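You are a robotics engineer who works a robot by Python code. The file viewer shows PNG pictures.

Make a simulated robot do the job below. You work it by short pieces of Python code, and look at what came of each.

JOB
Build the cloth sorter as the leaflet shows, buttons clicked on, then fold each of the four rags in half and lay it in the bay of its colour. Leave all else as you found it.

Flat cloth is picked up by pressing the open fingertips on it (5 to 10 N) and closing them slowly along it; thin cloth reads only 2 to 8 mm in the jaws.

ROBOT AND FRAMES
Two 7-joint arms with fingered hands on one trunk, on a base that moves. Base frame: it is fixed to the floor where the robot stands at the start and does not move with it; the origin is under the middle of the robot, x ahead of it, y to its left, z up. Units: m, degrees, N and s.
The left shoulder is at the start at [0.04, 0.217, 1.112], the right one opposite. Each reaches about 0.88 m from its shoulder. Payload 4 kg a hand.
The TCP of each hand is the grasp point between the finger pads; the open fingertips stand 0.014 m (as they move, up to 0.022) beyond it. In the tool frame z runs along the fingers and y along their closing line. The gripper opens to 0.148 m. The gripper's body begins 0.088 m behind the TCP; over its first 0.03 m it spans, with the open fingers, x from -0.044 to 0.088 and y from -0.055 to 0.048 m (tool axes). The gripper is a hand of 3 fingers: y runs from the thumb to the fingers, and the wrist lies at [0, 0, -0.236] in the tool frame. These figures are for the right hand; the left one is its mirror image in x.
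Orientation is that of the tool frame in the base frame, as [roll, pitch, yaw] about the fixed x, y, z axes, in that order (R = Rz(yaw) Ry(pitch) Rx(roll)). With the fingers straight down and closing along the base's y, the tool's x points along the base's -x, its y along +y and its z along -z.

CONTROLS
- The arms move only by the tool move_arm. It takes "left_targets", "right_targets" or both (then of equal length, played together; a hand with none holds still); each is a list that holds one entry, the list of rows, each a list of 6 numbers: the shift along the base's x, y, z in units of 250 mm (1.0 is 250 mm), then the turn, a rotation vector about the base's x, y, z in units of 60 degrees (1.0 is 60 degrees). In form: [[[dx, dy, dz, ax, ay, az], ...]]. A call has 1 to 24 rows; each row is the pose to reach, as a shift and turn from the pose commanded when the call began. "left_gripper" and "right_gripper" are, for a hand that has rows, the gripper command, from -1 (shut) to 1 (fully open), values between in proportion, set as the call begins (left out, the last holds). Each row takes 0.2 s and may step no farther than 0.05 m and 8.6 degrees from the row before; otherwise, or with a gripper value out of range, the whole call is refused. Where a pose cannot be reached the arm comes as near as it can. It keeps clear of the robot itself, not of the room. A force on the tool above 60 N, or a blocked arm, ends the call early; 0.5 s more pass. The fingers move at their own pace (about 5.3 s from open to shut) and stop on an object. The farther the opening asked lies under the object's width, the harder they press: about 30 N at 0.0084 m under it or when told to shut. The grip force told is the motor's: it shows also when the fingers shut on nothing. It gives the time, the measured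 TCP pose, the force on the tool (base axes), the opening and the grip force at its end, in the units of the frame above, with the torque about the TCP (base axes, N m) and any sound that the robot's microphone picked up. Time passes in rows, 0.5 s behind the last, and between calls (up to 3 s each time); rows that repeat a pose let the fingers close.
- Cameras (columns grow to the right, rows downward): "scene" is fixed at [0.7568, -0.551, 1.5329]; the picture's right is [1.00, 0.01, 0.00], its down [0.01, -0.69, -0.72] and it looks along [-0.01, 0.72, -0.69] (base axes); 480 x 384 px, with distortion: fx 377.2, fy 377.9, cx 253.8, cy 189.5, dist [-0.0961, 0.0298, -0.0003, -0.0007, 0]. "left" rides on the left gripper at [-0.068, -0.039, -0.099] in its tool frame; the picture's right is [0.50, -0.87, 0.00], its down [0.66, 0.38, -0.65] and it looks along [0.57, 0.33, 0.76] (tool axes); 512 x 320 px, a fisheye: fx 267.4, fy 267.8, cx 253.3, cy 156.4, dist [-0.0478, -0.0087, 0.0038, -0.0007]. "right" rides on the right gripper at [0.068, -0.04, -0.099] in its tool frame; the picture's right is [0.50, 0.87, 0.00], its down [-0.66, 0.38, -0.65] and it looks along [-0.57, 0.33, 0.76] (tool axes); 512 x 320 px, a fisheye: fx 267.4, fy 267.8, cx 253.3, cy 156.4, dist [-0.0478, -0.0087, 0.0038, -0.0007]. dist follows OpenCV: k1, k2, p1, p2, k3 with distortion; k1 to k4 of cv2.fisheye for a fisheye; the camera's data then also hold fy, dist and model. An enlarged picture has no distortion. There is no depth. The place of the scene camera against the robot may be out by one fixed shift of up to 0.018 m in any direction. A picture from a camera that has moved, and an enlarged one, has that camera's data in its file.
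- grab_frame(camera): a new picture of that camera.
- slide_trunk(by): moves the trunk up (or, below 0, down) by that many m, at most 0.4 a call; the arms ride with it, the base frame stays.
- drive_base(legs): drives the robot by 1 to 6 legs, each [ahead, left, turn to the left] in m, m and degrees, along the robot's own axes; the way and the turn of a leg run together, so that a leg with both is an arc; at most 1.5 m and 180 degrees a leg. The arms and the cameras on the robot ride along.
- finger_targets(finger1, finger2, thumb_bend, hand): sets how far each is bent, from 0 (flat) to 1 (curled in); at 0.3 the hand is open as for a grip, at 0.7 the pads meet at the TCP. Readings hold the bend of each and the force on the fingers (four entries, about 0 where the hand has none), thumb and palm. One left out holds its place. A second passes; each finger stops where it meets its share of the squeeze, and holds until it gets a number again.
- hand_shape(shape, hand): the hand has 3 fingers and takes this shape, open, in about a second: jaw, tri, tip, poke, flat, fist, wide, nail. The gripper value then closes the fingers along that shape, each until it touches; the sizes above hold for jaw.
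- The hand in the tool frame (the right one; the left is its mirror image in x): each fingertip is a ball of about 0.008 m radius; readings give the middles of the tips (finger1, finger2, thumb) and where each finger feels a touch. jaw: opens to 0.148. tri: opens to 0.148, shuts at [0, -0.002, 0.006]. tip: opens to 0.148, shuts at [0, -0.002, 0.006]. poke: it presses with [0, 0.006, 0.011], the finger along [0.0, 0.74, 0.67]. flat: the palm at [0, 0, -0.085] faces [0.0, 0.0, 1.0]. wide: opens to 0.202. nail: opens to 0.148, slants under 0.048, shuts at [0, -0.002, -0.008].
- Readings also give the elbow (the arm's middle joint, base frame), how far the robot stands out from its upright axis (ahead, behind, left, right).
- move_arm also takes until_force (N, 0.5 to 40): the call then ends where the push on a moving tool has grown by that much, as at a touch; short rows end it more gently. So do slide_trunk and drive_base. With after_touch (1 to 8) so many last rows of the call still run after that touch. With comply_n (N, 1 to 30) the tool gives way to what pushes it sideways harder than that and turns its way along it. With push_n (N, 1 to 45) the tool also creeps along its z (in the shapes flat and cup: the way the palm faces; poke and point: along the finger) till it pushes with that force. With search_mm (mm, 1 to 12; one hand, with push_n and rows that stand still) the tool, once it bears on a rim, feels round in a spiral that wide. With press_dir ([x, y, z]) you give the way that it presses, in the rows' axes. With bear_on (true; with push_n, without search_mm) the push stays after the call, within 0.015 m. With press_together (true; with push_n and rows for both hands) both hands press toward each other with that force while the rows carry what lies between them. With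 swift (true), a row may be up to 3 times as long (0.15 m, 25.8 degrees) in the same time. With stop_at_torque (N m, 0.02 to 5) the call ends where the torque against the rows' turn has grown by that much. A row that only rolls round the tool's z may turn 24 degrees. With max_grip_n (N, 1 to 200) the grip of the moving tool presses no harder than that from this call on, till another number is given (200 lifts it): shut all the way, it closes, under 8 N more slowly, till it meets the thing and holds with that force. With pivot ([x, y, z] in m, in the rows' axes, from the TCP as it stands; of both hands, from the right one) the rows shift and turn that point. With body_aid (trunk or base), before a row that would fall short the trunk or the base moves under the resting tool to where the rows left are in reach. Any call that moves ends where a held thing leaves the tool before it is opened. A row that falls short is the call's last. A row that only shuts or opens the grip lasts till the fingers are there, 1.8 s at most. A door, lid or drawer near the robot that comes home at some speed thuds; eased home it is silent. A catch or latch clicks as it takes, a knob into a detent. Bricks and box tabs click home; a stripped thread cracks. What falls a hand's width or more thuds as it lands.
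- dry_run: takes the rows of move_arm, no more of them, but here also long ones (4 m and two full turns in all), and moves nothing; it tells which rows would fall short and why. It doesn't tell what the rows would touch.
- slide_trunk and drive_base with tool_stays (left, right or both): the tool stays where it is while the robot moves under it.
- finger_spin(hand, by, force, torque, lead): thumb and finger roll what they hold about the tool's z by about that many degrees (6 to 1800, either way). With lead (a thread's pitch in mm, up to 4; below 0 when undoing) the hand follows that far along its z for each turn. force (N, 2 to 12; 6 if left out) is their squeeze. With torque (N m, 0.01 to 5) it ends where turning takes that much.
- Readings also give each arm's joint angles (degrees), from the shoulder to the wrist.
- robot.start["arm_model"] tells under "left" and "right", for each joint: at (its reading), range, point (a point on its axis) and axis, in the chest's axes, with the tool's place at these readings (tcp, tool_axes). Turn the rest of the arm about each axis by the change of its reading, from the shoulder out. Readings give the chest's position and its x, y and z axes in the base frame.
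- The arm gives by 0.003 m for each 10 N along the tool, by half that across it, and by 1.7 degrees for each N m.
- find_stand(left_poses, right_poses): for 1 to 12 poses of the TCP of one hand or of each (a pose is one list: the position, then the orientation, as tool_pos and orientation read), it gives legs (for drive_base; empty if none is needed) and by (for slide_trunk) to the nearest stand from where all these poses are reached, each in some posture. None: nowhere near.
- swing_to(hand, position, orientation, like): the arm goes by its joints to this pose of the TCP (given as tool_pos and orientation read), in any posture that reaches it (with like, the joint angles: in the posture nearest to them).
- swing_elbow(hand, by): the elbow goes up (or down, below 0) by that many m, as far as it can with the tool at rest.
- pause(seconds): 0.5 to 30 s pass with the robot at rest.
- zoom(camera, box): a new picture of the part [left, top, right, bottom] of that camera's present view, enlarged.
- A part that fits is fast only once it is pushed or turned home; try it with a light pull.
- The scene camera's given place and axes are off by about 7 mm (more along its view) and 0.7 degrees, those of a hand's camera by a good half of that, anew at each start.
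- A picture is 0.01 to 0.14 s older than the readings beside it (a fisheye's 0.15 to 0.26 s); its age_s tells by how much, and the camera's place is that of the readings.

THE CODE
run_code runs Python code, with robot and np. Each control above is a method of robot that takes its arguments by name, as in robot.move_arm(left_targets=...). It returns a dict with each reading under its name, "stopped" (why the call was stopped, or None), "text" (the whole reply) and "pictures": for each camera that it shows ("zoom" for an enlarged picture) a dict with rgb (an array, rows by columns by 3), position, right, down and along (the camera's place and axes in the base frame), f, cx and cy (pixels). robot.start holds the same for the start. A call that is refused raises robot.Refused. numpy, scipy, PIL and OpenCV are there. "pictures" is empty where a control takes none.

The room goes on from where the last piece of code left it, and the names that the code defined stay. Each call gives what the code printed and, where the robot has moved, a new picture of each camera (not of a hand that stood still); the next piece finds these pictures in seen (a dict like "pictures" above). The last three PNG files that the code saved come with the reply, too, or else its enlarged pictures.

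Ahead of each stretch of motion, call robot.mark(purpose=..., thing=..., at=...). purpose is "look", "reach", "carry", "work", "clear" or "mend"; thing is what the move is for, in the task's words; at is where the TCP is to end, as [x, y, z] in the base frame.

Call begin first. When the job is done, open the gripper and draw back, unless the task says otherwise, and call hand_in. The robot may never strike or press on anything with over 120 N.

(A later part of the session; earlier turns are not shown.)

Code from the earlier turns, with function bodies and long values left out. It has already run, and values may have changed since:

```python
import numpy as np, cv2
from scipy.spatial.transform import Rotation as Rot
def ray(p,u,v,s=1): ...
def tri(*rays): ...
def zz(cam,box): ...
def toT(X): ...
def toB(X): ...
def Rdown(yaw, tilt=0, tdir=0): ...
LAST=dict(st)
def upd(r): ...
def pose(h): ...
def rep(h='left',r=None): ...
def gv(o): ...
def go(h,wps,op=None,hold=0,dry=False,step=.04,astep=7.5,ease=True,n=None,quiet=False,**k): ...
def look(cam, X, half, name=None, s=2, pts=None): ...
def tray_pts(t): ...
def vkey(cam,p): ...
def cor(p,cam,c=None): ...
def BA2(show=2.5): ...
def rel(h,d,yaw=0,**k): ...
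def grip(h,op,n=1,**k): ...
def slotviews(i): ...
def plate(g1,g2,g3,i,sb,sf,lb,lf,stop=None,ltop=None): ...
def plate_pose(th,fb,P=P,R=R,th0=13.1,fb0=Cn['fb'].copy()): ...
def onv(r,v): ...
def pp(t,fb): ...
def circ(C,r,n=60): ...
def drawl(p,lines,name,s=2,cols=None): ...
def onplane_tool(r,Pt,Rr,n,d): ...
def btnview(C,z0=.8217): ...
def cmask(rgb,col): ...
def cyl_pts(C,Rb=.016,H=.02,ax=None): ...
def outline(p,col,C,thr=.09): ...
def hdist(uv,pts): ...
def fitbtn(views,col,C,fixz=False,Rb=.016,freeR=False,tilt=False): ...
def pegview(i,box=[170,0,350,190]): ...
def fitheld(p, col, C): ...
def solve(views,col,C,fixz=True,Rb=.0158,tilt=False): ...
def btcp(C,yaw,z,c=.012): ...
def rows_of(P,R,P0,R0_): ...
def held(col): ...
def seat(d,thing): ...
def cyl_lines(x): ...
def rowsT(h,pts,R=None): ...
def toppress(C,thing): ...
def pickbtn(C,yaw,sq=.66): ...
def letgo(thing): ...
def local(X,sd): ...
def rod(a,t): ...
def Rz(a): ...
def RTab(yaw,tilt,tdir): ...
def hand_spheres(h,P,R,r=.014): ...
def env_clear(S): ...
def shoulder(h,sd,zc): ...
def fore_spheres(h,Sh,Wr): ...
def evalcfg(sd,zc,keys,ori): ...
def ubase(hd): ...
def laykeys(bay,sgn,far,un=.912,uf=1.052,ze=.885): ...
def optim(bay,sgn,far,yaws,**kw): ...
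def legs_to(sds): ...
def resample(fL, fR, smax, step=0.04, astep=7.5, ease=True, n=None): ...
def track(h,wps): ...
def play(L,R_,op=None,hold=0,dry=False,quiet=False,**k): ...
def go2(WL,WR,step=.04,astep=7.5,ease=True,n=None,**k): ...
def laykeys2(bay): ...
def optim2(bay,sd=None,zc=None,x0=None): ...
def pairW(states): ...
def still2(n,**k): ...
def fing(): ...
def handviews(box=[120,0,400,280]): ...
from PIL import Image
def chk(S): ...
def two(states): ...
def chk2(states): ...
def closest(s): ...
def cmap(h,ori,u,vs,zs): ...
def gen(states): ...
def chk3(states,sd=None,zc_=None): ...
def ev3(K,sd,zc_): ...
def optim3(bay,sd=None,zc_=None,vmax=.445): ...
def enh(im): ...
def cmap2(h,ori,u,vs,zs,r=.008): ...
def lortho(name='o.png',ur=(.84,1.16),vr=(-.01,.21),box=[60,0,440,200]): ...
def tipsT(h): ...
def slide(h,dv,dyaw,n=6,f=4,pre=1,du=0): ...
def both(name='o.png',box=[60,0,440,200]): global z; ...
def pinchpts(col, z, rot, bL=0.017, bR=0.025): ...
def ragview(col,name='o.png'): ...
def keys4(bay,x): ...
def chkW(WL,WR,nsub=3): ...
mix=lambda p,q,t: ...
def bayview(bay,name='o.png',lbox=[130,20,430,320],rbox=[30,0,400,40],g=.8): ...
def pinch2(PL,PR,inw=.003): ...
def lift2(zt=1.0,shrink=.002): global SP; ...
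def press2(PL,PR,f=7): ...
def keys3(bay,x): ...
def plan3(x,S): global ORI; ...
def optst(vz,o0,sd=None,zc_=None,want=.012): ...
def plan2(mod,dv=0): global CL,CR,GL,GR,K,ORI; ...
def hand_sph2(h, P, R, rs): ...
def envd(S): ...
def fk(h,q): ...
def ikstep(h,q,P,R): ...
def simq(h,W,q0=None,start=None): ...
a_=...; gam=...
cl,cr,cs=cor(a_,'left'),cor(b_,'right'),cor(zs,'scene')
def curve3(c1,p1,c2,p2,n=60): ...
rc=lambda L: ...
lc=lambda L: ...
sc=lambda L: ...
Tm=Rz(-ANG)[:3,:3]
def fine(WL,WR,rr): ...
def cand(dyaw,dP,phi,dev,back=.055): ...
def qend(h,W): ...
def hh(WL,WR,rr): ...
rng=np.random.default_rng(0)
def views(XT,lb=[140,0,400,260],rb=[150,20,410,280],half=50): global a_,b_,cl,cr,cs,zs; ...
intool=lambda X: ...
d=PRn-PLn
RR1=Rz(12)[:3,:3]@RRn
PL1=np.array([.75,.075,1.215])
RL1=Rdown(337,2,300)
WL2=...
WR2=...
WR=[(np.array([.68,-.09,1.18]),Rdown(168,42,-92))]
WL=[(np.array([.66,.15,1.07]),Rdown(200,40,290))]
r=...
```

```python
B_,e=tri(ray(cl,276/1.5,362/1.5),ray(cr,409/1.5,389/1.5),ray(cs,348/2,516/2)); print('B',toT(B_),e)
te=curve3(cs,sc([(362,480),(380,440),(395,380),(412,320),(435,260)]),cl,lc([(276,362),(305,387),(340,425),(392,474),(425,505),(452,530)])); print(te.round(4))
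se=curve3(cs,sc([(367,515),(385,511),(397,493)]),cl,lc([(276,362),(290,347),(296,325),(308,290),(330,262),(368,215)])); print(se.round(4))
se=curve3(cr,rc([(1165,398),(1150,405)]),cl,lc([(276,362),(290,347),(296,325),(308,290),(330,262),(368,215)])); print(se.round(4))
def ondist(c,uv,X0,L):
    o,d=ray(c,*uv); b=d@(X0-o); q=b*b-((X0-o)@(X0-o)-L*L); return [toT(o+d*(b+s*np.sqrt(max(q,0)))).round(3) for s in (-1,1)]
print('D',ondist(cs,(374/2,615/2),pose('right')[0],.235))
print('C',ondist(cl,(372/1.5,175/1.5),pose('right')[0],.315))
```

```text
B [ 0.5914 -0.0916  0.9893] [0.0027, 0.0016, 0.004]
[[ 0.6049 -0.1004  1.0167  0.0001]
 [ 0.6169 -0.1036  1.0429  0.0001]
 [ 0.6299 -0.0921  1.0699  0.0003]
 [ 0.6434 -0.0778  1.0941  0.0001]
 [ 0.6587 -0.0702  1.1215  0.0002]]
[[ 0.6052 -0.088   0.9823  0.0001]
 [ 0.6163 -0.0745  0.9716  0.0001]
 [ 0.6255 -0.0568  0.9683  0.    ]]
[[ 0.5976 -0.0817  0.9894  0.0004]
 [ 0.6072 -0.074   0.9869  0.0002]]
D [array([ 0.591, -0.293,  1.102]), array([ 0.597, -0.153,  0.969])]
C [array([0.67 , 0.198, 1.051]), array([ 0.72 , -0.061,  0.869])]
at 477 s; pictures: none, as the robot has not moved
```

```python
PR0,RR0=pose('right'); PR0=toT(PR0); RR0t=Tm@RR0
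B0=np.array([.5914,-.092,.989]); g1=np.array([.43,-.10,.89]); g1/=np.linalg.norm(g1); g2=np.array([.72,.48,-.45]); g2-=g1*(g1@g2); g2/=np.linalg.norm(g2)
def armsph(h,q,dz=0,rs=(.02,.02,.02)):
    p,R,pts,_=fk(h,q); pts=toT(pts)+[0,0,dz]; S=hand_sph2(h,toT(p)+[0,0,dz],Tm@R,rs)
    L=[np.r_[pts[3]*(1-t)+pts[5]*t,.055] for t in np.linspace(0,1,6)]+[np.r_[pts[1]*(1-t)+pts[3]*t,.06] for t in (.4,.7)]
    return np.r_[S,L]
def sdist(A,B): return (np.linalg.norm(A[:,None,:3]-B[None,:,:3],axis=2)-A[:,None,3]-B[None,:,3]).min()
def cand2(dy,PRc,dz,phi,dev):
    Q=Rz(dy)[:3,:3]; B=PRc+Q@(B0-PR0); f1,f2=Q@g1,Q@g2
    z=f2*np.cos(np.radians(phi))-f1*np.sin(np.radians(phi)); y=np.cross(f2,f1); R=np.c_[np.cross(y,z),y,z]@Rot.from_rotvec(np.radians([dev,0,0])).as_matrix()
    G=B+f1*.043+f2*.017; P=G-R[:,2]*.006; D=np.array([0,0,dz])
    return [(P-f2*.06-D,Tm.T@R),(P-D,Tm.T@R)],[(PRc-D,Tm.T@Q@RR0t)]
res=[]
for i in range(220):
    a=(rng.uniform(-85,-45),np.array([rng.uniform(.66,.80),rng.uniform(-.12,.12),1.175]),rng.uniform(.08,.22),rng.uniform(10,35),rng.uniform(-12,12))
    WL,WR=cand2(*a); qR,mR=qend('right',WR)
    if mR<3: continue
    qL,mL=qend('left',WL); c=sdist(armsph('left',qL),armsph('right',qR))
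    res.append((min(mL,mR,c*600),mL,mR,c,a,qL,qR))
res.sort(key=lambda x:-x[0]); print(len(res))
for x in res[:8]: print(np.round(x[:4],3),round(x[4][0]),x[4][1].round(3),np.round(x[4][2:],2),x[5].round(),x[6].round())
```

```text
20
[-45.468 -45.468   3.433   0.047] -50 [ 0.727 -0.112  1.175] [ 0.18 29.75 11.16] [  99.  -13. -121.  109. -160.  119.  164.] [ 109.  -16. -144.   37. -113.  160.   11.]
[-56.784 -56.784   7.916   0.069] -48 [ 0.699 -0.101  1.175] [ 0.17 32.41 -3.21] [  98.   -3. -113.  122. -161.  114.  165.] [ 117.  -13. -139.   52. -100.  148.   29.]
[-62.    -62.      9.417   0.063] -57 [ 0.675 -0.108  1.175] [  0.17  34.21 -10.46] [  97.    5. -112.  129. -161.  102.  163.] [ 118.   -8. -137.   60.  -93.  143.   43.]
[-62.999 -62.999   8.556   0.069] -54 [ 0.67  -0.113  1.175] [ 0.13 31.67 -8.77] [ 101.    1. -107.  130. -160.  111.  163.] [ 123.   -9. -138.   61.  -94.  147.   36.]
[-76.517 -76.517   9.175   0.072] -47 [ 0.69  -0.1    1.175] [ 0.16 26.78 -4.3 ] [ 101.   -6. -117.  126. -164.  116.  172.] [ 118.  -12. -138.   57.  -97.  144.   33.]
[-84.536 -84.536  10.209   0.032] -45 [ 0.665 -0.092  1.175] [ 0.15 27.97 10.24] [ 102.  -17. -115.  118. -160.  135.  167.] [ 123.  -10. -135.   66.  -93.  140.   39.]
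[-86.115 -86.115   6.852   0.103] -62 [ 0.678 -0.119  1.175] [ 0.14 20.86  0.79] [ 109.   -8. -123.  133. -164.  109.  172.] [ 120.   -8. -140.   55.  -98.  153.   34.]
[-86.215 -86.215   8.733   0.102] -50 [ 0.702 -0.108  1.175] [  0.21  24.42 -10.95] [  97.   -1. -124.  127. -164.  103.  172.] [ 112.  -12. -138.   52.  -99.  142.   35.]
at 477 s; pictures: none, as the robot has not moved
```

```python
res=[]
for i in range(260):
    a=(rng.uniform(-125,-80),np.array([rng.uniform(.60,.72),rng.uniform(-.12,.15),1.175]),rng.choice([0,0,0,.08]),rng.uniform(15,35),rng.uniform(-12,12))
    WL,WR=cand2(*a); WR=[((WR[0][0]+PR0)/2,Rdown(171+a[0]/2,3,230))]+WR
    qR,mR=qend('right',WR)
    if mR<3: continue
    qL,mL=qend('left',WL); c=sdist(armsph('left',qL),armsph('right',qR))
    res.append((min(mL,mR,c*600)-a[2]*50,mL,mR,c,a,qL,qR))
res.sort(key=lambda x:-x[0]); print(len(res))
for x in res[:10]: print(np.round(x[:4],3),round(x[4][0]),x[4][1].round(3),np.round(x[4][2:],2),x[5].round(),x[6].round())
```

```text
88
[ 9.704  9.704 12.194  0.083] -124 [0.646 0.112 1.175] [ 0.   20.46 -6.46] [ 82.  72. -67. 125. -80.  71.  25.] [ 124.   -7. -108.   50.  -56.  130.  136.]
[ 9.546  9.546 12.082  0.065] -124 [0.629 0.135 1.175] [ 0.   33.18 -8.88] [ 91.  70. -69. 129. -90.  86.  32.] [ 124.   -8. -105.   54.  -53.  125.  143.]
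[ 8.965  8.965 11.387  0.085] -121 [0.652 0.107 1.175] [ 0.   18.76 -4.26] [ 81.  74. -67. 128. -82.  65.  30.] [ 124.  -10. -112.   44.  -59.  139.  125.]
[ 8.595  8.595 13.317  0.068] -121 [0.639 0.04  1.175] [ 0.   32.24 -6.52] [  92.   55.  -71.  130. -102.   80.   54.] [ 125.    1. -112.   58.  -58.  134.  127.]
[ 8.506 10.272  8.506  0.082] -124 [0.673 0.089 1.175] [ 0.   24.8  -2.17] [ 85.  67. -68. 125. -91.  71.  35.] [ 121.  -10. -110.   38.  -69.  147.  120.]
[ 8.42   8.42  13.236  0.082] -125 [0.625 0.052 1.175] [ 0.   21.11 -7.33] [ 84.  62. -67. 129. -88.  69.  40.] [ 125.    4. -107.   65.  -54.  124.  141.]
[ 8.356  8.356 14.449  0.084] -125 [ 0.638 -0.05   1.175] [ 0.   19.73 -3.89] [  84.   46.  -70.  126. -104.   64.   58.] [ 127.   12. -117.   64.  -62.  137.  121.]
[8.263 9.518 8.263 0.064] -120 [0.659 0.117 1.175] [ 0.   34.72 -3.87] [ 92.  68. -70. 130. -99.  83.  43.] [ 122.  -13. -109.   38.  -68.  146.  120.]
[ 8.166  8.166 12.885  0.082] -120 [ 0.649 -0.059  1.175] [ 0.   22.14 -5.67] [  87.   44.  -71.  126. -109.   68.   65.] [ 127.    8. -122.   56.  -71.  150.  102.]
[ 8.12   8.12  14.779  0.085] -121 [ 0.638 -0.096  1.175] [ 0.   16.63 -8.01] [  84.   39.  -71.  122. -106.   63.   62.] [ 129.   13. -124.   61.  -71.  149.  102.]
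at 477 s; pictures: none, as the robot has not moved
```

```python
a=(-121,np.array([.64,.04,1.175]),0,28,-6); WLg,WRg=cand2(*a); print(WLg[0][0],WLg[1][0],(Tm@WLg[0][1]).round(2))
WR=[(np.array([.66,-.04,1.19]),Rdown(112,6,215)),WRg[0]]
wl=WLg[0][0]+[0,.05,.01]
WL=[(np.array([.675,.22,1.07]),Rdown(190,45,280)),(wl,WLg[0][1])]
simq('right',WR); simq('left',WL); 
fL,fR=track('left',WL),track('right',WR); s=np.linspace(0,2,13)[1:]; (P1,R1),(P2,R2)=fL(s),fR(s); qL,qR=LAST['left_joint angles'],LAST['right_joint angles']; o=[]
for i in range(12):
    qL,_=ikstep('left',qL,P1[i],R1[i].as_matrix()); qR,_=ikstep('right',qR,P2[i],R2[i].as_matrix()); o.append(sdist(armsph('left',qL),armsph('right',qR)))
print(np.round(o,3)); r=go2(WL,WR,dry=True)
if 'every row' in r['text'] and min(o)>.03:
    robot.mark(purpose='mend',thing='blue rag',at=[float(t) for t in toB(wl)])
    r=go2(WL,WR,step=.03,astep=7.5)
    views([.66,.08,1.03],lb=[100,0,420,320],rb=[100,0,420,320],half=80)
```

```text
[0.6704 0.1482 1.0416] [0.6702 0.0917 1.0214] [[-0.27 -0.96  0.04]
 [-0.72  0.18 -0.67]
 [ 0.63 -0.21 -0.74]]
right 0 [ 139.    6. -110.   73.  -83.  125.   70.] err 0.0000 elbow [ 0.47 -0.21  1.38]
right 1 [ 127.    0. -116.   57.  -55.  134.  124.] err 0.0001 elbow [ 0.53 -0.19  1.32]
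left 0 [ 91.  80. -63. 128. -84.  80.  53.] err 0.0002 elbow [0.51 0.6  1.13]
left 1 [ 90.  75. -65. 127. -86.  83.  31.] err 0.0001 elbow [0.54 0.59 1.12]
[0.159 0.173 0.186 0.198 0.206 0.212 0.208 0.202 0.192 0.176 0.158 0.137]
20 rows: ['every row is in reach']
t 484.4 stop None | left T [0.6698 0.1977 1.0512] yaw 169.93 z [ 0.0422 -0.6725 -0.7389] F [0.  0.5 0.1] M [-0.06  0.06  0.01] open 0.0356 grip 0.0 q [ 91.  76. -65. 129. -85.  82.  32.]
t 484.4 stop None | right T [0.6402 0.0392 1.1745] yaw 49.50 z [-0.5638  0.3635 -0.7416] F [ 0.2  1.1 -1.7] M [-0.03  0.05  0.13] open 0.0 grip 19.6 q [ 128.    1. -116.   59.  -54.  132.  126.]
at 485 s; pictures: scene, right, left, hv.png, s.png
```

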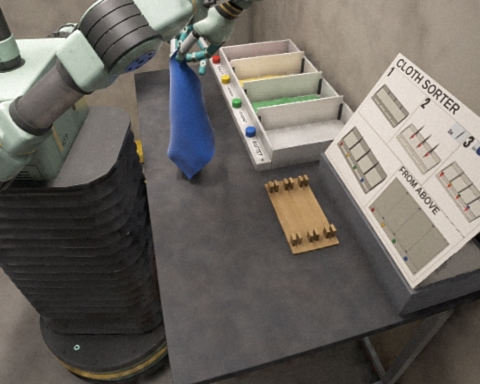

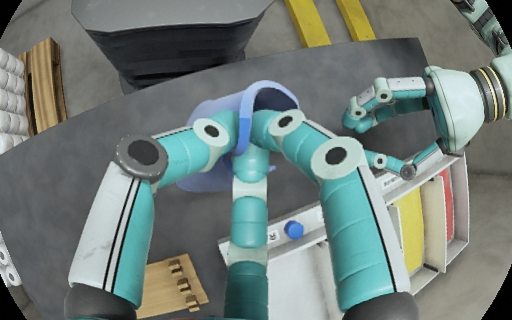

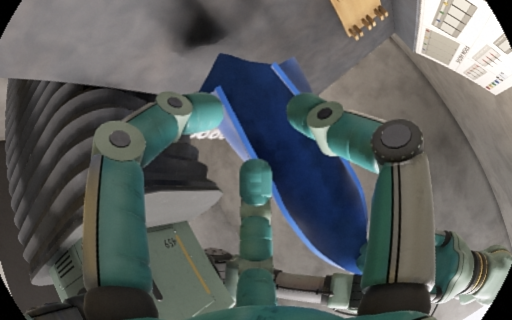

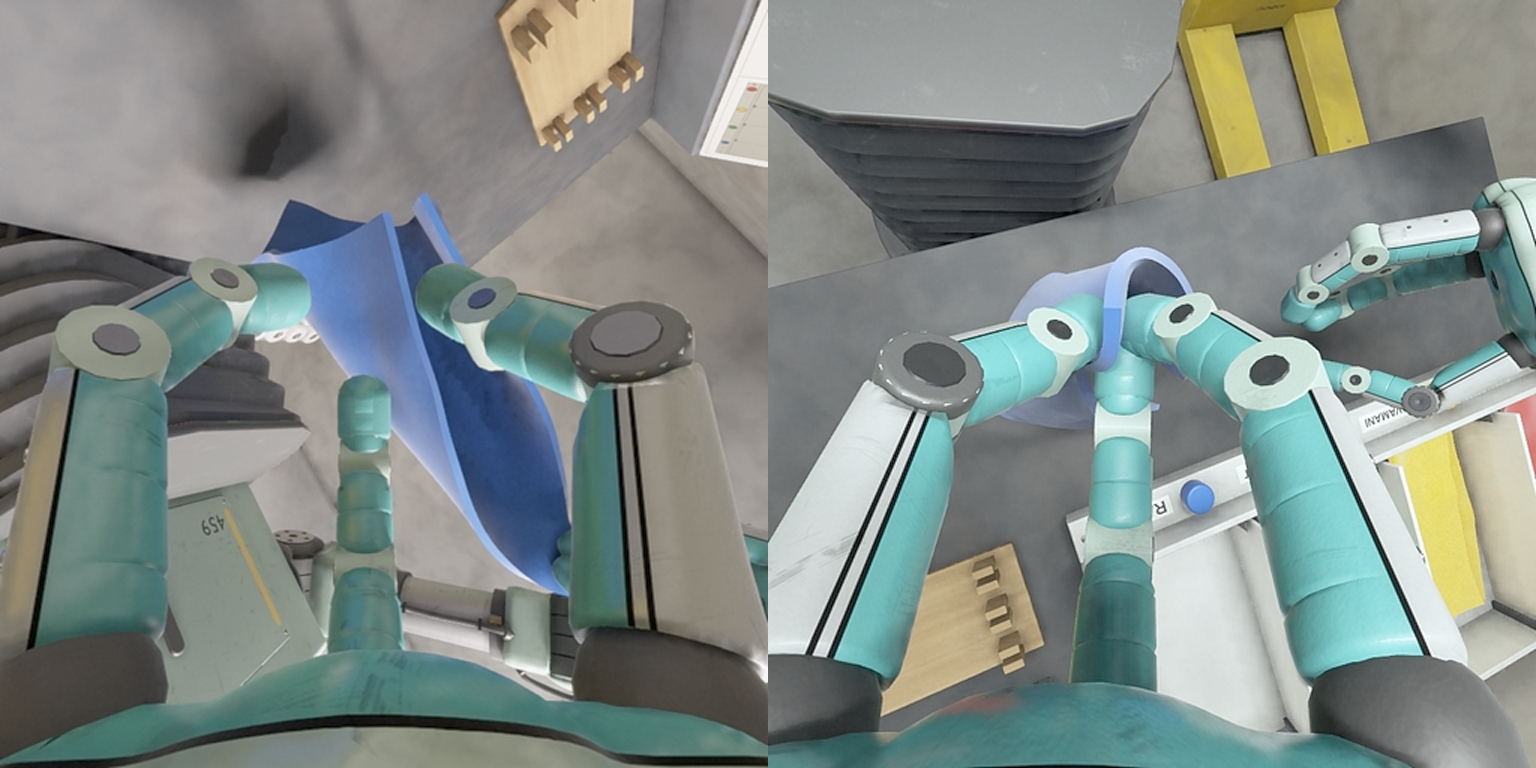

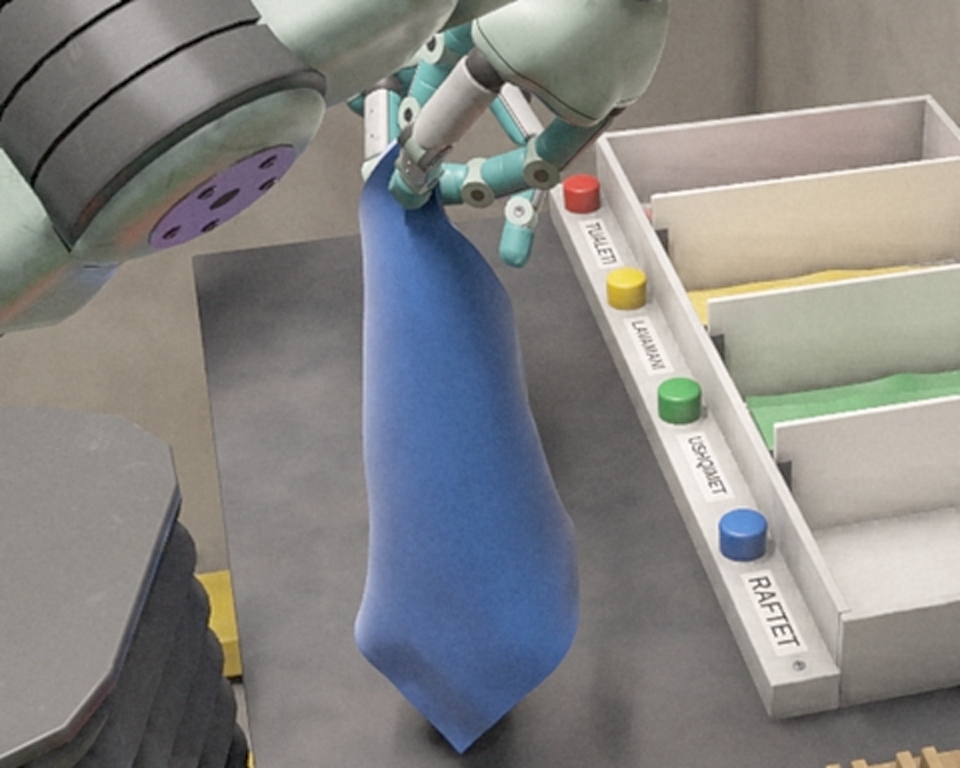

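```python
views([.66,.08,1.03],lb=[170,20,400,250],rb=[190,70,330,210],half=80)
p1=robot.grab_frame(camera='left')['pictures']['left']['rgb']; p2=robot.grab_frame(camera='left')['pictures']['left']['rgb']; print(np.abs(p1.astype(int)-p2).mean())
```

```text
4.985188802083333
at 490 s; pictures: hv.png, s.png
```

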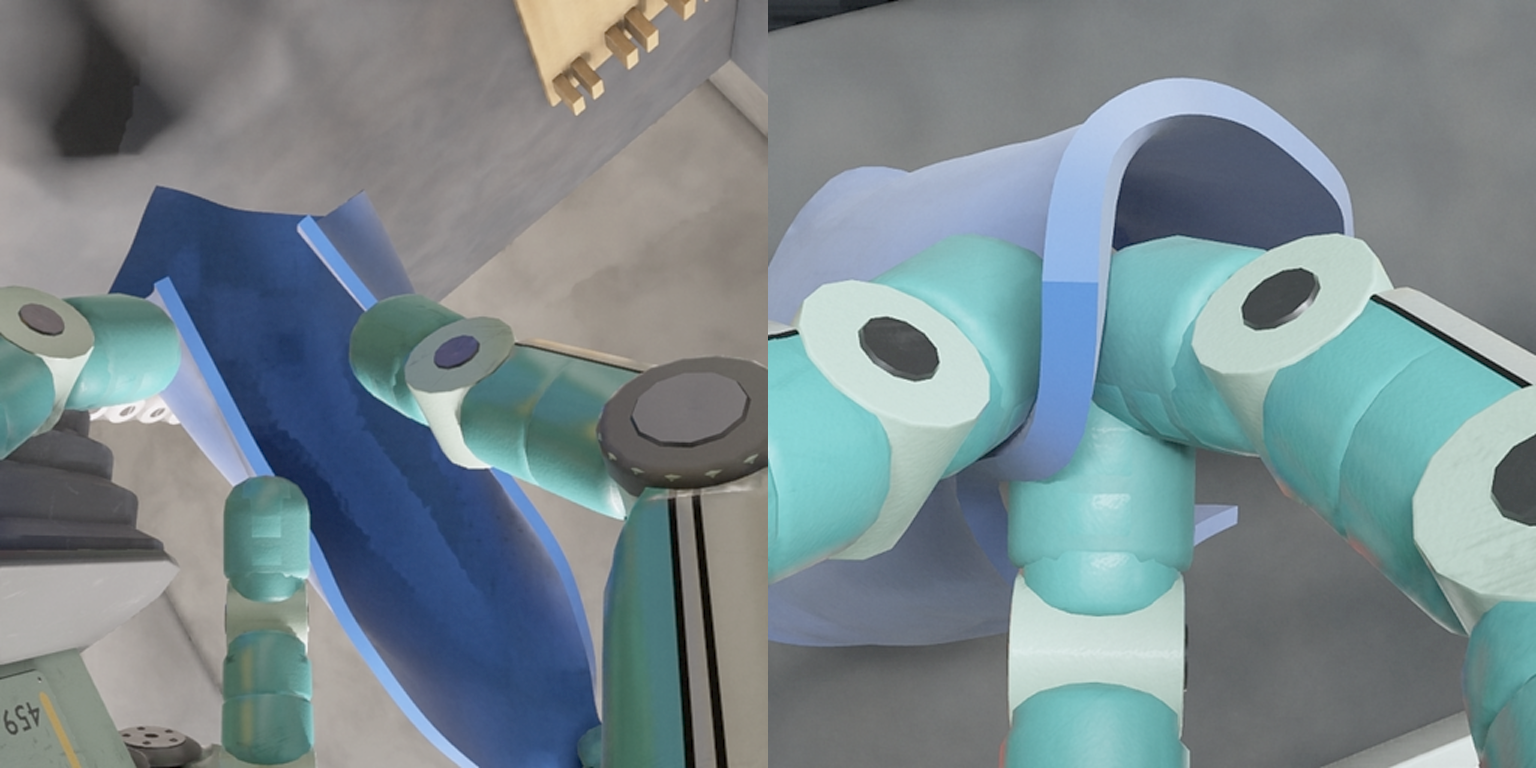

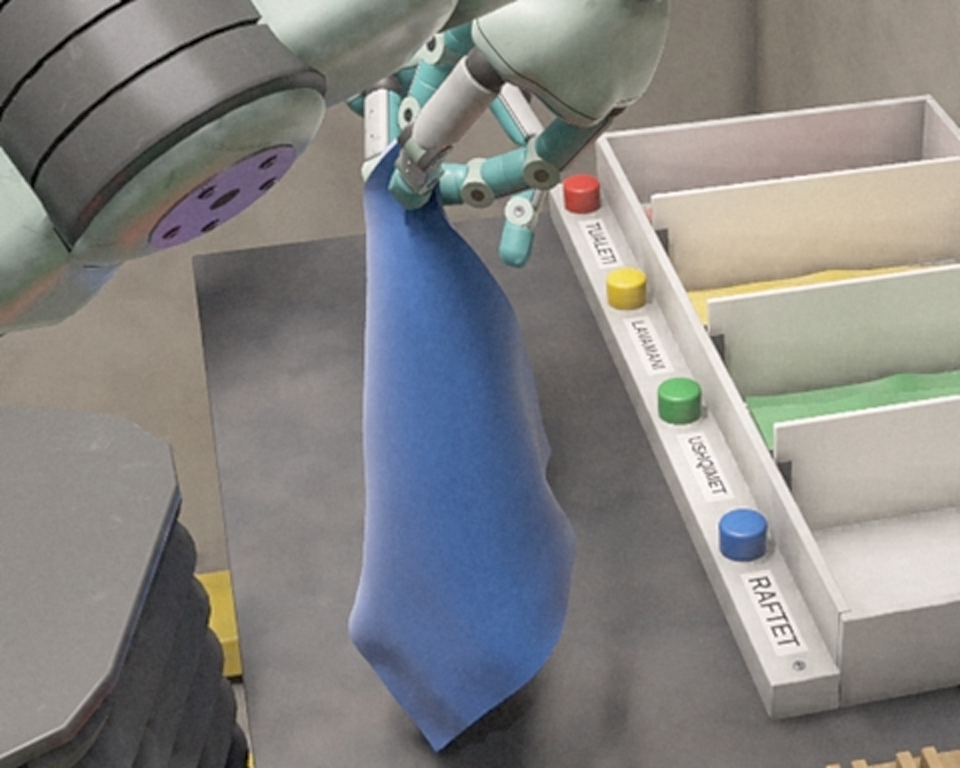

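```python
B_,e=tri(ray(cl,304/1.5,222/1.5),ray(cr,469/1.5,516/1.5)); print('B',toT(B_),e, np.linalg.norm(B_-pose('right')[0]))
P,R=pose('left'); intool=lambda X:((toB(np.array(X))-P)@R).round(4)
print('B tool',intool(toT(B_)))
for uv,L in (((370,302),.04),((370,302),.035),((500,482),.09),((500,482),.10),((362,191),.06),((362,191),.075)):
    X=ondist(cl,(uv[0]/1.5,uv[1]/1.5),B_,L); print(uv,L,X,[intool(x) for x in X],[round(np.linalg.norm(toB(x)-pose('right')[0]),3) for x in X])
print('D',ondist(cl,(162/1.5,283/1.5),pose('right')[0],.232))
old=a_['rgb'].copy(); views([.66,.08,1.03],lb=[170,20,400,250],rb=[190,70,330,210],half=80); print(np.abs(old.astype(int)-a_['rgb']).mean())
```

```text
B [0.6782 0.1123 0.9774] [0.0012, 0.0012] 0.21356592134922578
B tool [ 0.012  -0.0071  0.1123]
(370, 302) 0.04 [array([0.681, 0.123, 1.016]), array([0.672, 0.078, 0.998])] [array([ 0.0282, -0.0161,  0.0767]), array([ 0.0515, -0.0114,  0.1199])] [np.float64(0.184), np.float64(0.183)]
(370, 302) 0.035 [array([0.68 , 0.115, 1.012]), array([0.674, 0.087, 1.001])] [array([ 0.0317, -0.0157,  0.085 ]), array([ 0.0464, -0.0124,  0.1117])] [np.float64(0.184), np.float64(0.183)]
(500, 482) 0.09 [array([0.678, 0.105, 1.074]), array([0.678, 0.105, 1.074])] [array([ 0.0791, -0.0285,  0.0458]), array([ 0.0791, -0.0285,  0.0458])] [np.float64(0.126), np.float64(0.126)]
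(500, 482) 0.1 [array([0.682, 0.127, 1.076]), array([0.673, 0.082, 1.073])] [array([ 0.0635, -0.029 ,  0.0297]), array([ 0.0964, -0.0274,  0.0618])] [np.float64(0.138), np.float64(0.115)]
(362, 191) 0.06 [array([0.701, 0.158, 1.008]), array([0.689, 0.058, 0.954])] [array([-0.0074, -0.0277,  0.0599]), array([ 0.0332, -0.0219,  0.1666])] [np.float64(0.213), np.float64(0.227)]
(362, 191) 0.075 [array([0.703, 0.172, 1.016]), array([0.688, 0.045, 0.947])] [array([-0.0129, -0.0289,  0.0447]), array([ 0.0384, -0.0217,  0.1804])] [np.float64(0.216), np.float64(0.233)]
D [array([0.673, 0.213, 1.024]), array([0.625, 0.112, 0.955])]
9.17355728149414
at 490 s; pictures: hv.png, s.png
```

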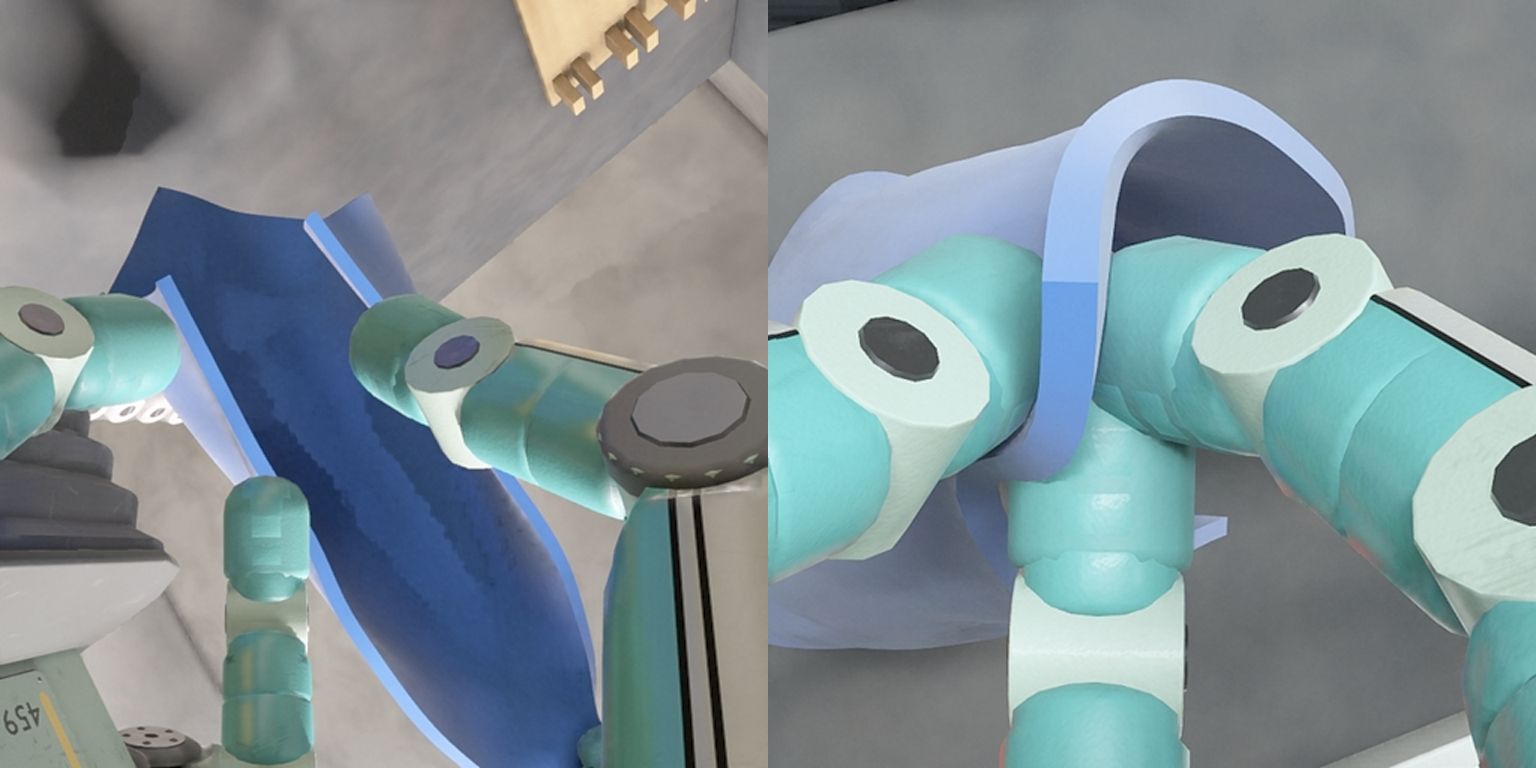

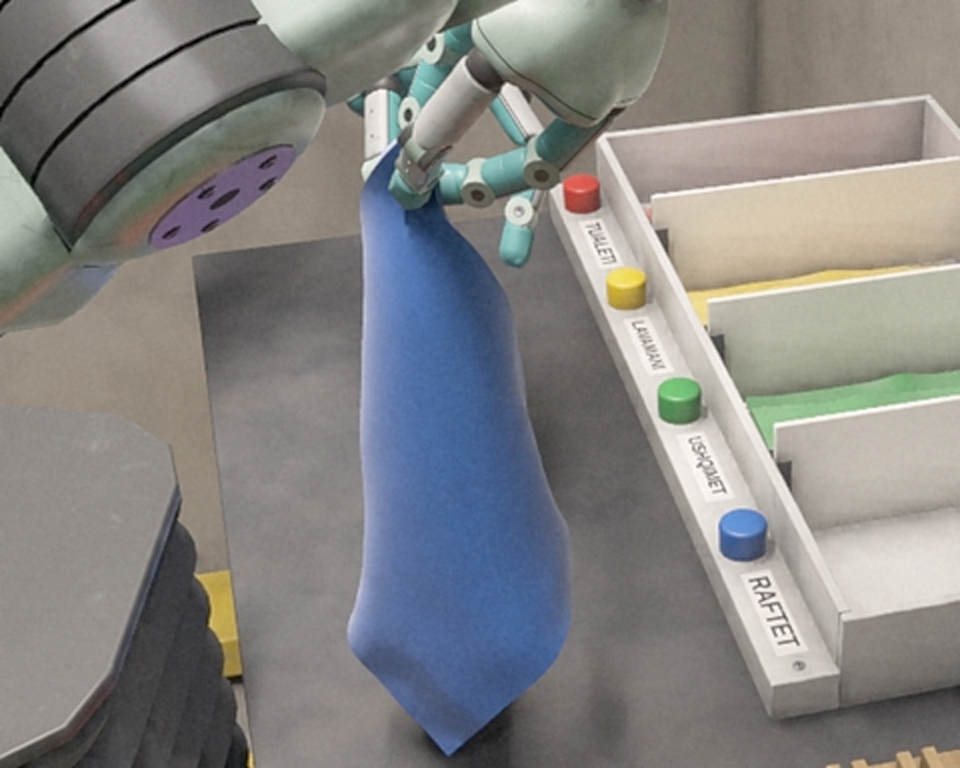

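```python
cl_old=cl; 
Gt=np.array([.055,-.0207,.108]); Rg=R@Rot.from_rotvec(np.radians([-4,-4,-12])).as_matrix(); G=P+R@Gt; Pg=G-Rg[:,2]*.006
Ppre=Pg-Rg[:,2]*.04; print(toT(Pg),toT(Ppre),(Tm@Rg).round(2)); q,m=qend('left',[(toT(Ppre),Rg),(toT(Pg),Rg)]); print(q,m,sdist(armsph('left',q),armsph('right',LAST['right_joint angles'])))
robot.mark(purpose='mend',thing='blue rag',at=[float(t) for t in Pg])
r=go('left',[(toT(Ppre),Rg)],step=.025)
views([.66,.08,1.03],lb=[150,0,400,250],rb=[190,70,330,210],half=80)
```

```text
[0.6796 0.0856 1.0157] [0.6802 0.11   1.0474] [[-0.06 -1.   -0.02]
 [-0.79  0.06 -0.61]
 [ 0.61 -0.03 -0.79]]
[ 90.4995  54.0029 -71.5064 125.2964 -98.3403  79.9746  60.1805] 16.585425465814783 0.06716484834400249
t 491.8 stop None | left T [0.6802 0.1097 1.0475] yaw 176.48 z [-0.0145 -0.6107 -0.7918] F [-0.   0.2  0.1] M [-0.01  0.03  0.03] open 0.0356 grip 0.1 q [ 94.  57. -68. 125. -94.  85.  56.]
at 492 s; pictures: scene, left, hv.png, s.png
```

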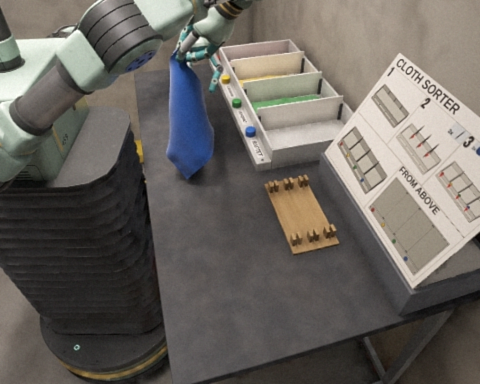

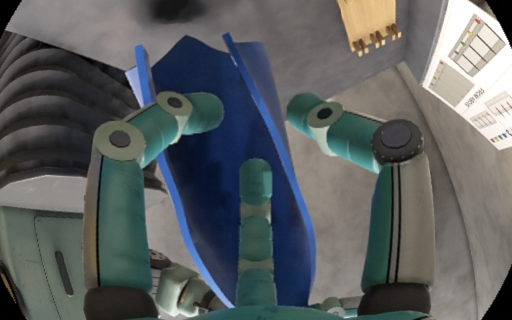

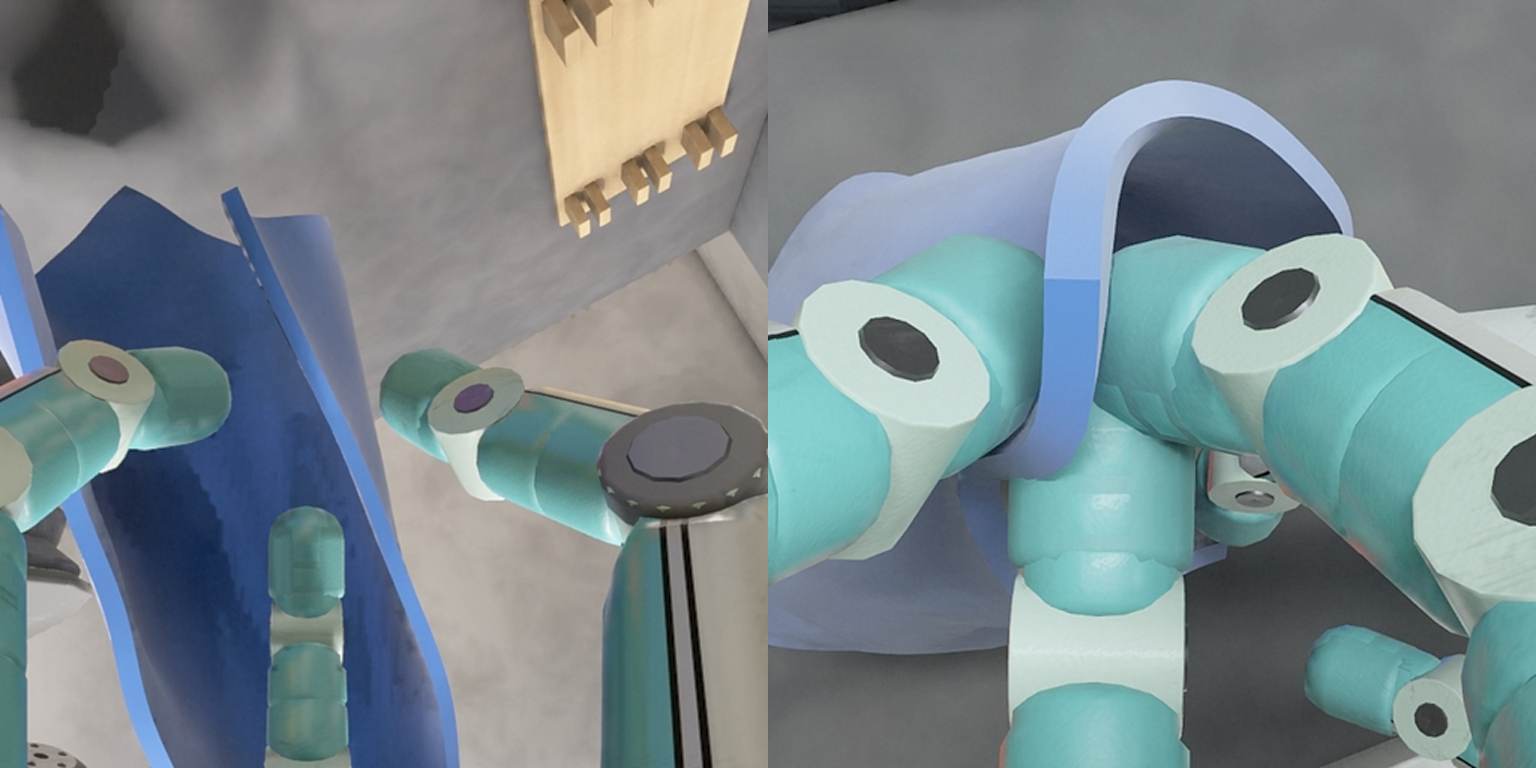

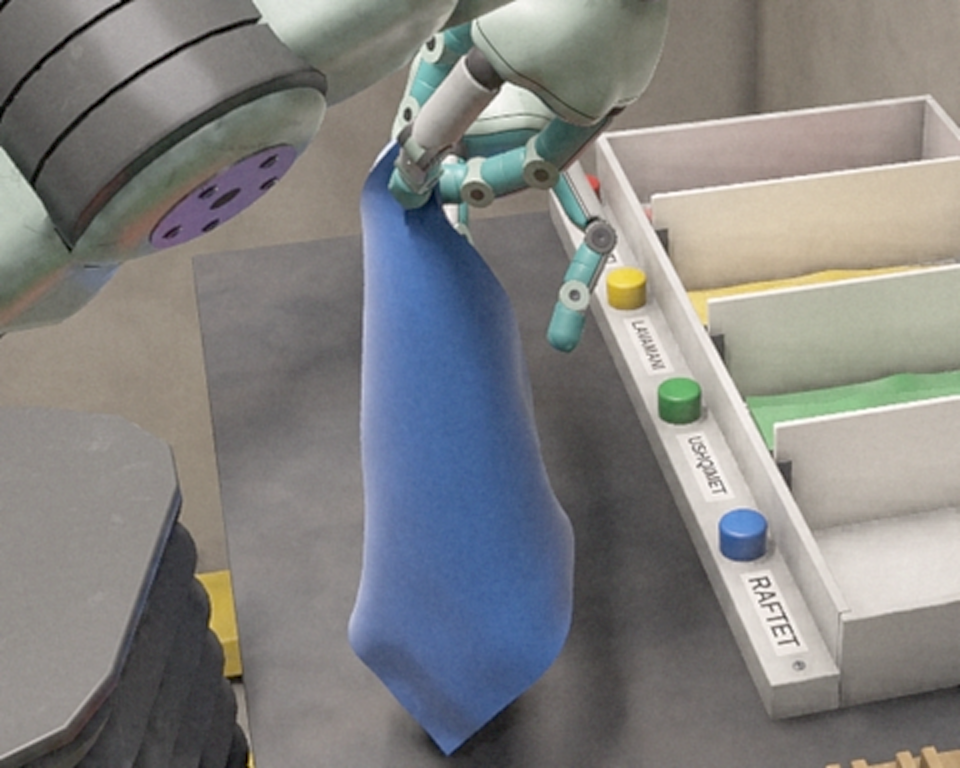

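```python
B_,e=tri(ray(cl,230/1.5,191/1.5),ray(cr,458/1.5,552/1.5)); print('B',toT(B_),e)
P,R=pose('left'); print('B tool',intool(toT(B_)))
B2,e=tri(ray(cl,230/1.5,191/1.5),ray(cl_old,311/1.5,219/1.5)); print('B motion',toT(B2),e,intool(toT(B2)))
te=curve3(cl,lc([(255,255),(280,305),(308,362),(335,420),(365,485),(395,560),(430,645)]),cl_old,lc([(311,219),(375,298),(440,385),(508,480),(540,525),(565,570),(585,630),(595,700)])); print(te.round(4)); print(intool(te[:,:3])); print(np.linalg.norm(te[:,:3]-toT(B2),axis=1).round(3))
# edge width as a range cue
im=a_['rgb'].astype(float); print(a_['f'])
for uv in ((238,210),(280,305),(335,420),(395,560),(445,700)):
    o,d=ray(cl,uv[0]/1.5,uv[1]/1.5); print(uv,[intool(toT(o+d*t)).round(3).tolist() for t in (.12,.135,.15)])
```

```text
B [0.6856 0.1073 0.9779] [0.0013, 0.0013]
B tool [-0.0409 -0.0035  0.0566]
B motion [0.6786 0.0976 0.969 ] [0.0025, 0.0025] [-0.0382  0.0031  0.0696]
[[0.6706 0.0669 0.9643 0.    ]
 [0.6713 0.0647 0.9825 0.0002]
 [0.6692 0.0518 0.9967 0.0001]
 [0.6702 0.0526 1.019  0.0006]
 [0.6677 0.0399 1.038  0.0005]
 [0.6664 0.0351 1.0627 0.0003]
 [0.6643 0.0265 1.0904 0.0003]]
[[-0.0163  0.0093  0.0922]
 [-0.0035  0.008   0.0791]
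 [ 0.0155  0.0089  0.0758]
 [ 0.0284  0.0073  0.0576]
 [ 0.0502  0.0085  0.0503]
 [ 0.0691  0.0087  0.0337]
 [ 0.093   0.0095  0.0171]]
[0.032 0.036 0.054 0.068 0.091 0.113 0.141]
415.0
(238, 210) [[-0.045, -0.011, 0.014], [-0.042, -0.008, 0.028], [-0.04, -0.005, 0.043]]
(280, 305) [[-0.029, -0.01, 0.009], [-0.024, -0.006, 0.023], [-0.019, -0.003, 0.037]]
(335, 420) [[-0.007, -0.009, -0.001], [0.0, -0.006, 0.012], [0.008, -0.002, 0.024]]
(395, 560) [[0.015, -0.009, -0.019], [0.026, -0.006, -0.009], [0.036, -0.002, 0.002]]
(445, 700) [[0.032, -0.009, -0.04], [0.044, -0.006, -0.032], [0.056, -0.002, -0.025]]
at 492 s; pictures: none, as the robot has not moved
```

```python
z1=zz('left',[205,20,290,105]); z2=zz('left',[235,95,320,180]); z3=zz('right',[225,95,305,175])
Image.fromarray(np.hstack([gam(p['rgb']) for p in (z1,z2,z3)])).save('hv.png'); print(z1['f'],z2['f'],z3['f'])
def widths(z,rows):
    im=z['rgb'].astype(float); out=[]
    for y in rows:
        l=im[y-2:y+3].mean(0); g=np.abs(np.diff(l,axis=0)).sum(1); idx=np.argsort(-g); pk=[]
        for i in idx:
            if all(abs(i-j)>6 for j in pk): pk.append(i)
            if len(pk)==4: break
        out.append((y,sorted((int(i),int(g[i])) for i in pk)))
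    for o in out: print(o)
widths(z1,range(100,500,60)); widths(z2,range(60,500,80))
```

```text
1342.2 1547.0 1658.1
(100, [(131, 23), (138, 15), (159, 73), (440, 5)])
(160, [(28, 42), (132, 55), (142, 20), (184, 35)])
(220, [(153, 21), (160, 70), (168, 22), (211, 34)])
(280, [(190, 31), (197, 12), (237, 27), (380, 14)])
(340, [(219, 25), (239, 6), (265, 28), (392, 16)])
(400, [(249, 41), (263, 5), (294, 26), (405, 24)])
(460, [(92, 24), (282, 23), (323, 33), (504, 33)])
(60, [(123, 23), (171, 31), (267, 19), (314, 71)])
(140, [(162, 48), (418, 36), (427, 42), (490, 45)])
(220, [(199, 75), (246, 26), (301, 70), (405, 26)])
(300, [(233, 112), (281, 28), (318, 63), (491, 35)])
(380, [(264, 100), (271, 12), (313, 27), (333, 53)])
(460, [(214, 66), (295, 82), (342, 27), (349, 70)])
at 492 s; pictures: hv.png
```

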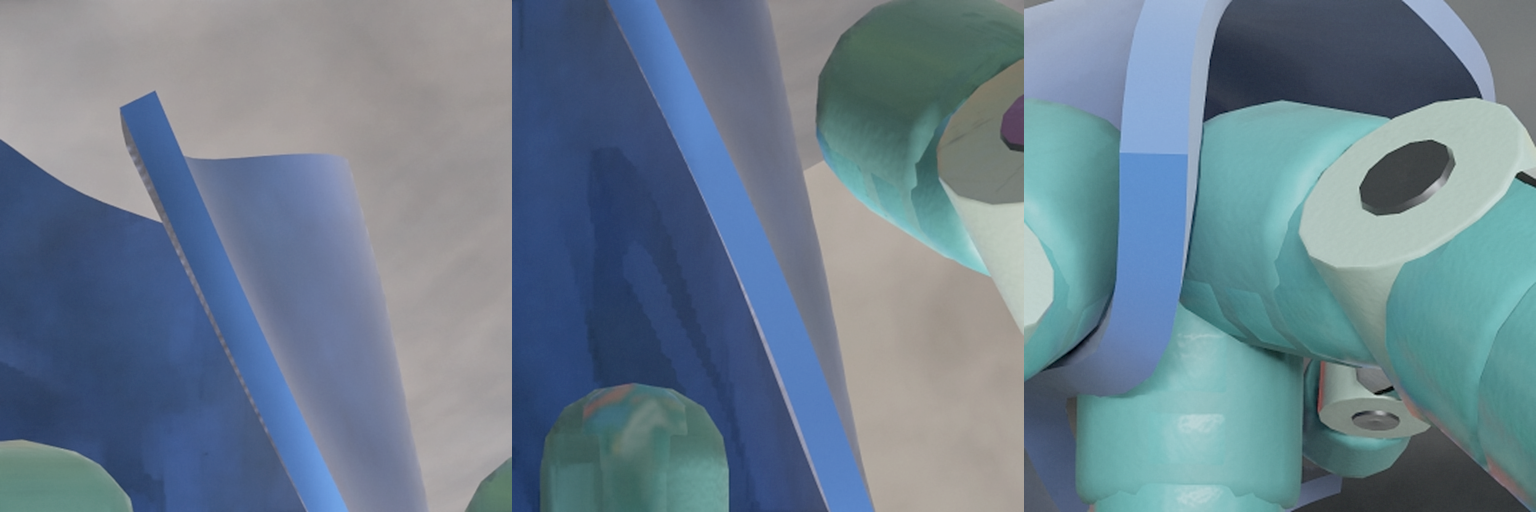

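```python
for z,items in ((z1,(((139,100),38.8),((210,265),38.5),((300,455),38.0))),(z2,(((147,60),42.5),((222,220),42.5),((290,380),44.5),((322,460),44.5)))):
    c=cor(z,'left'); print(z['cx'],z['cy'],(np.array(z['along'])@R).round(2))
    for uv,w in items:
        o,d=ray(c,*uv); ca=d@np.array(c['along']); Z=z['f']*.004/w
        print(uv,'range %.3f'%(Z/ca),intool(toT(o+d*Z/ca)))
```

```text
289.3 773.3 [0.57 0.33 0.76]
(139, 100) range 0.156 [-0.0426 -0.0043  0.0493]
(210, 265) range 0.149 [-0.0275 -0.0039  0.0392]
(300, 455) range 0.145 [-0.0091 -0.0041  0.028 ]
108.2 371.1 [0.57 0.33 0.76]
(147, 60) range 0.149 [-0.0027 -0.0032  0.0285]
(222, 220) range 0.147 [ 0.0107 -0.0036  0.0186]
(290, 380) range 0.140 [ 0.0197 -0.005   0.0038]
(322, 460) range 0.141 [ 0.0258 -0.0047 -0.0009]
at 492 s; pictures: none, as the robot has not moved
```

```python
Pg=toT(P+R@np.array([.004,-.001,.040])); robot.mark(purpose='mend',thing='blue rag',at=[float(t) for t in toB(Pg)])
r=go('left',[(Pg,R)],step=.016)
if not r['stopped']:
    r=upd(robot.move_arm(left_targets=[[[0]*6]*6],left_gripper=-1,max_grip_n=20)); rep('left',r); rep('right',r); print(LAST['left_fingertips'])
views([.66,.08,1.03],lb=[150,0,400,250],rb=[190,70,330,210],half=80)
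```

```text
t 493.4 stop None | left T [0.6808 0.0821 1.0184] yaw 176.44 z [-0.0138 -0.6107 -0.7917] F [-0.1  0.1  0.3] M [0.01 0.03 0.04] open 0.0356 grip 0.0 q [ 90.  54. -70. 126. -99.  81.  61.]
t 496.6 stop None | left T [0.6806 0.0822 1.0184] yaw 176.38 z [-0.0156 -0.6106 -0.7918] F [-0.3 -0.   1.1] M [-0.04  0.02  0.02] open 0.0 grip 20.1 q [ 90.  54. -70. 126. -99.  81.  61.]
t 496.6 stop None | right T [0.6402 0.0392 1.1745] yaw 49.43 z [-0.5627  0.3648 -0.7418] F [ 0.2  1.  -2.9] M [0.04 0.09 0.11] open 0.0 grip 19.9 q [ 128.    1. -116.   60.  -54.  132.  126.]
[[-0.0066, 0.006, 0.0063], [0.005, 0.0049, 0.0052], [-0.0006, -0.0097, 0.0068]]
at 497 s; pictures: scene, left, hv.png, s.png
```

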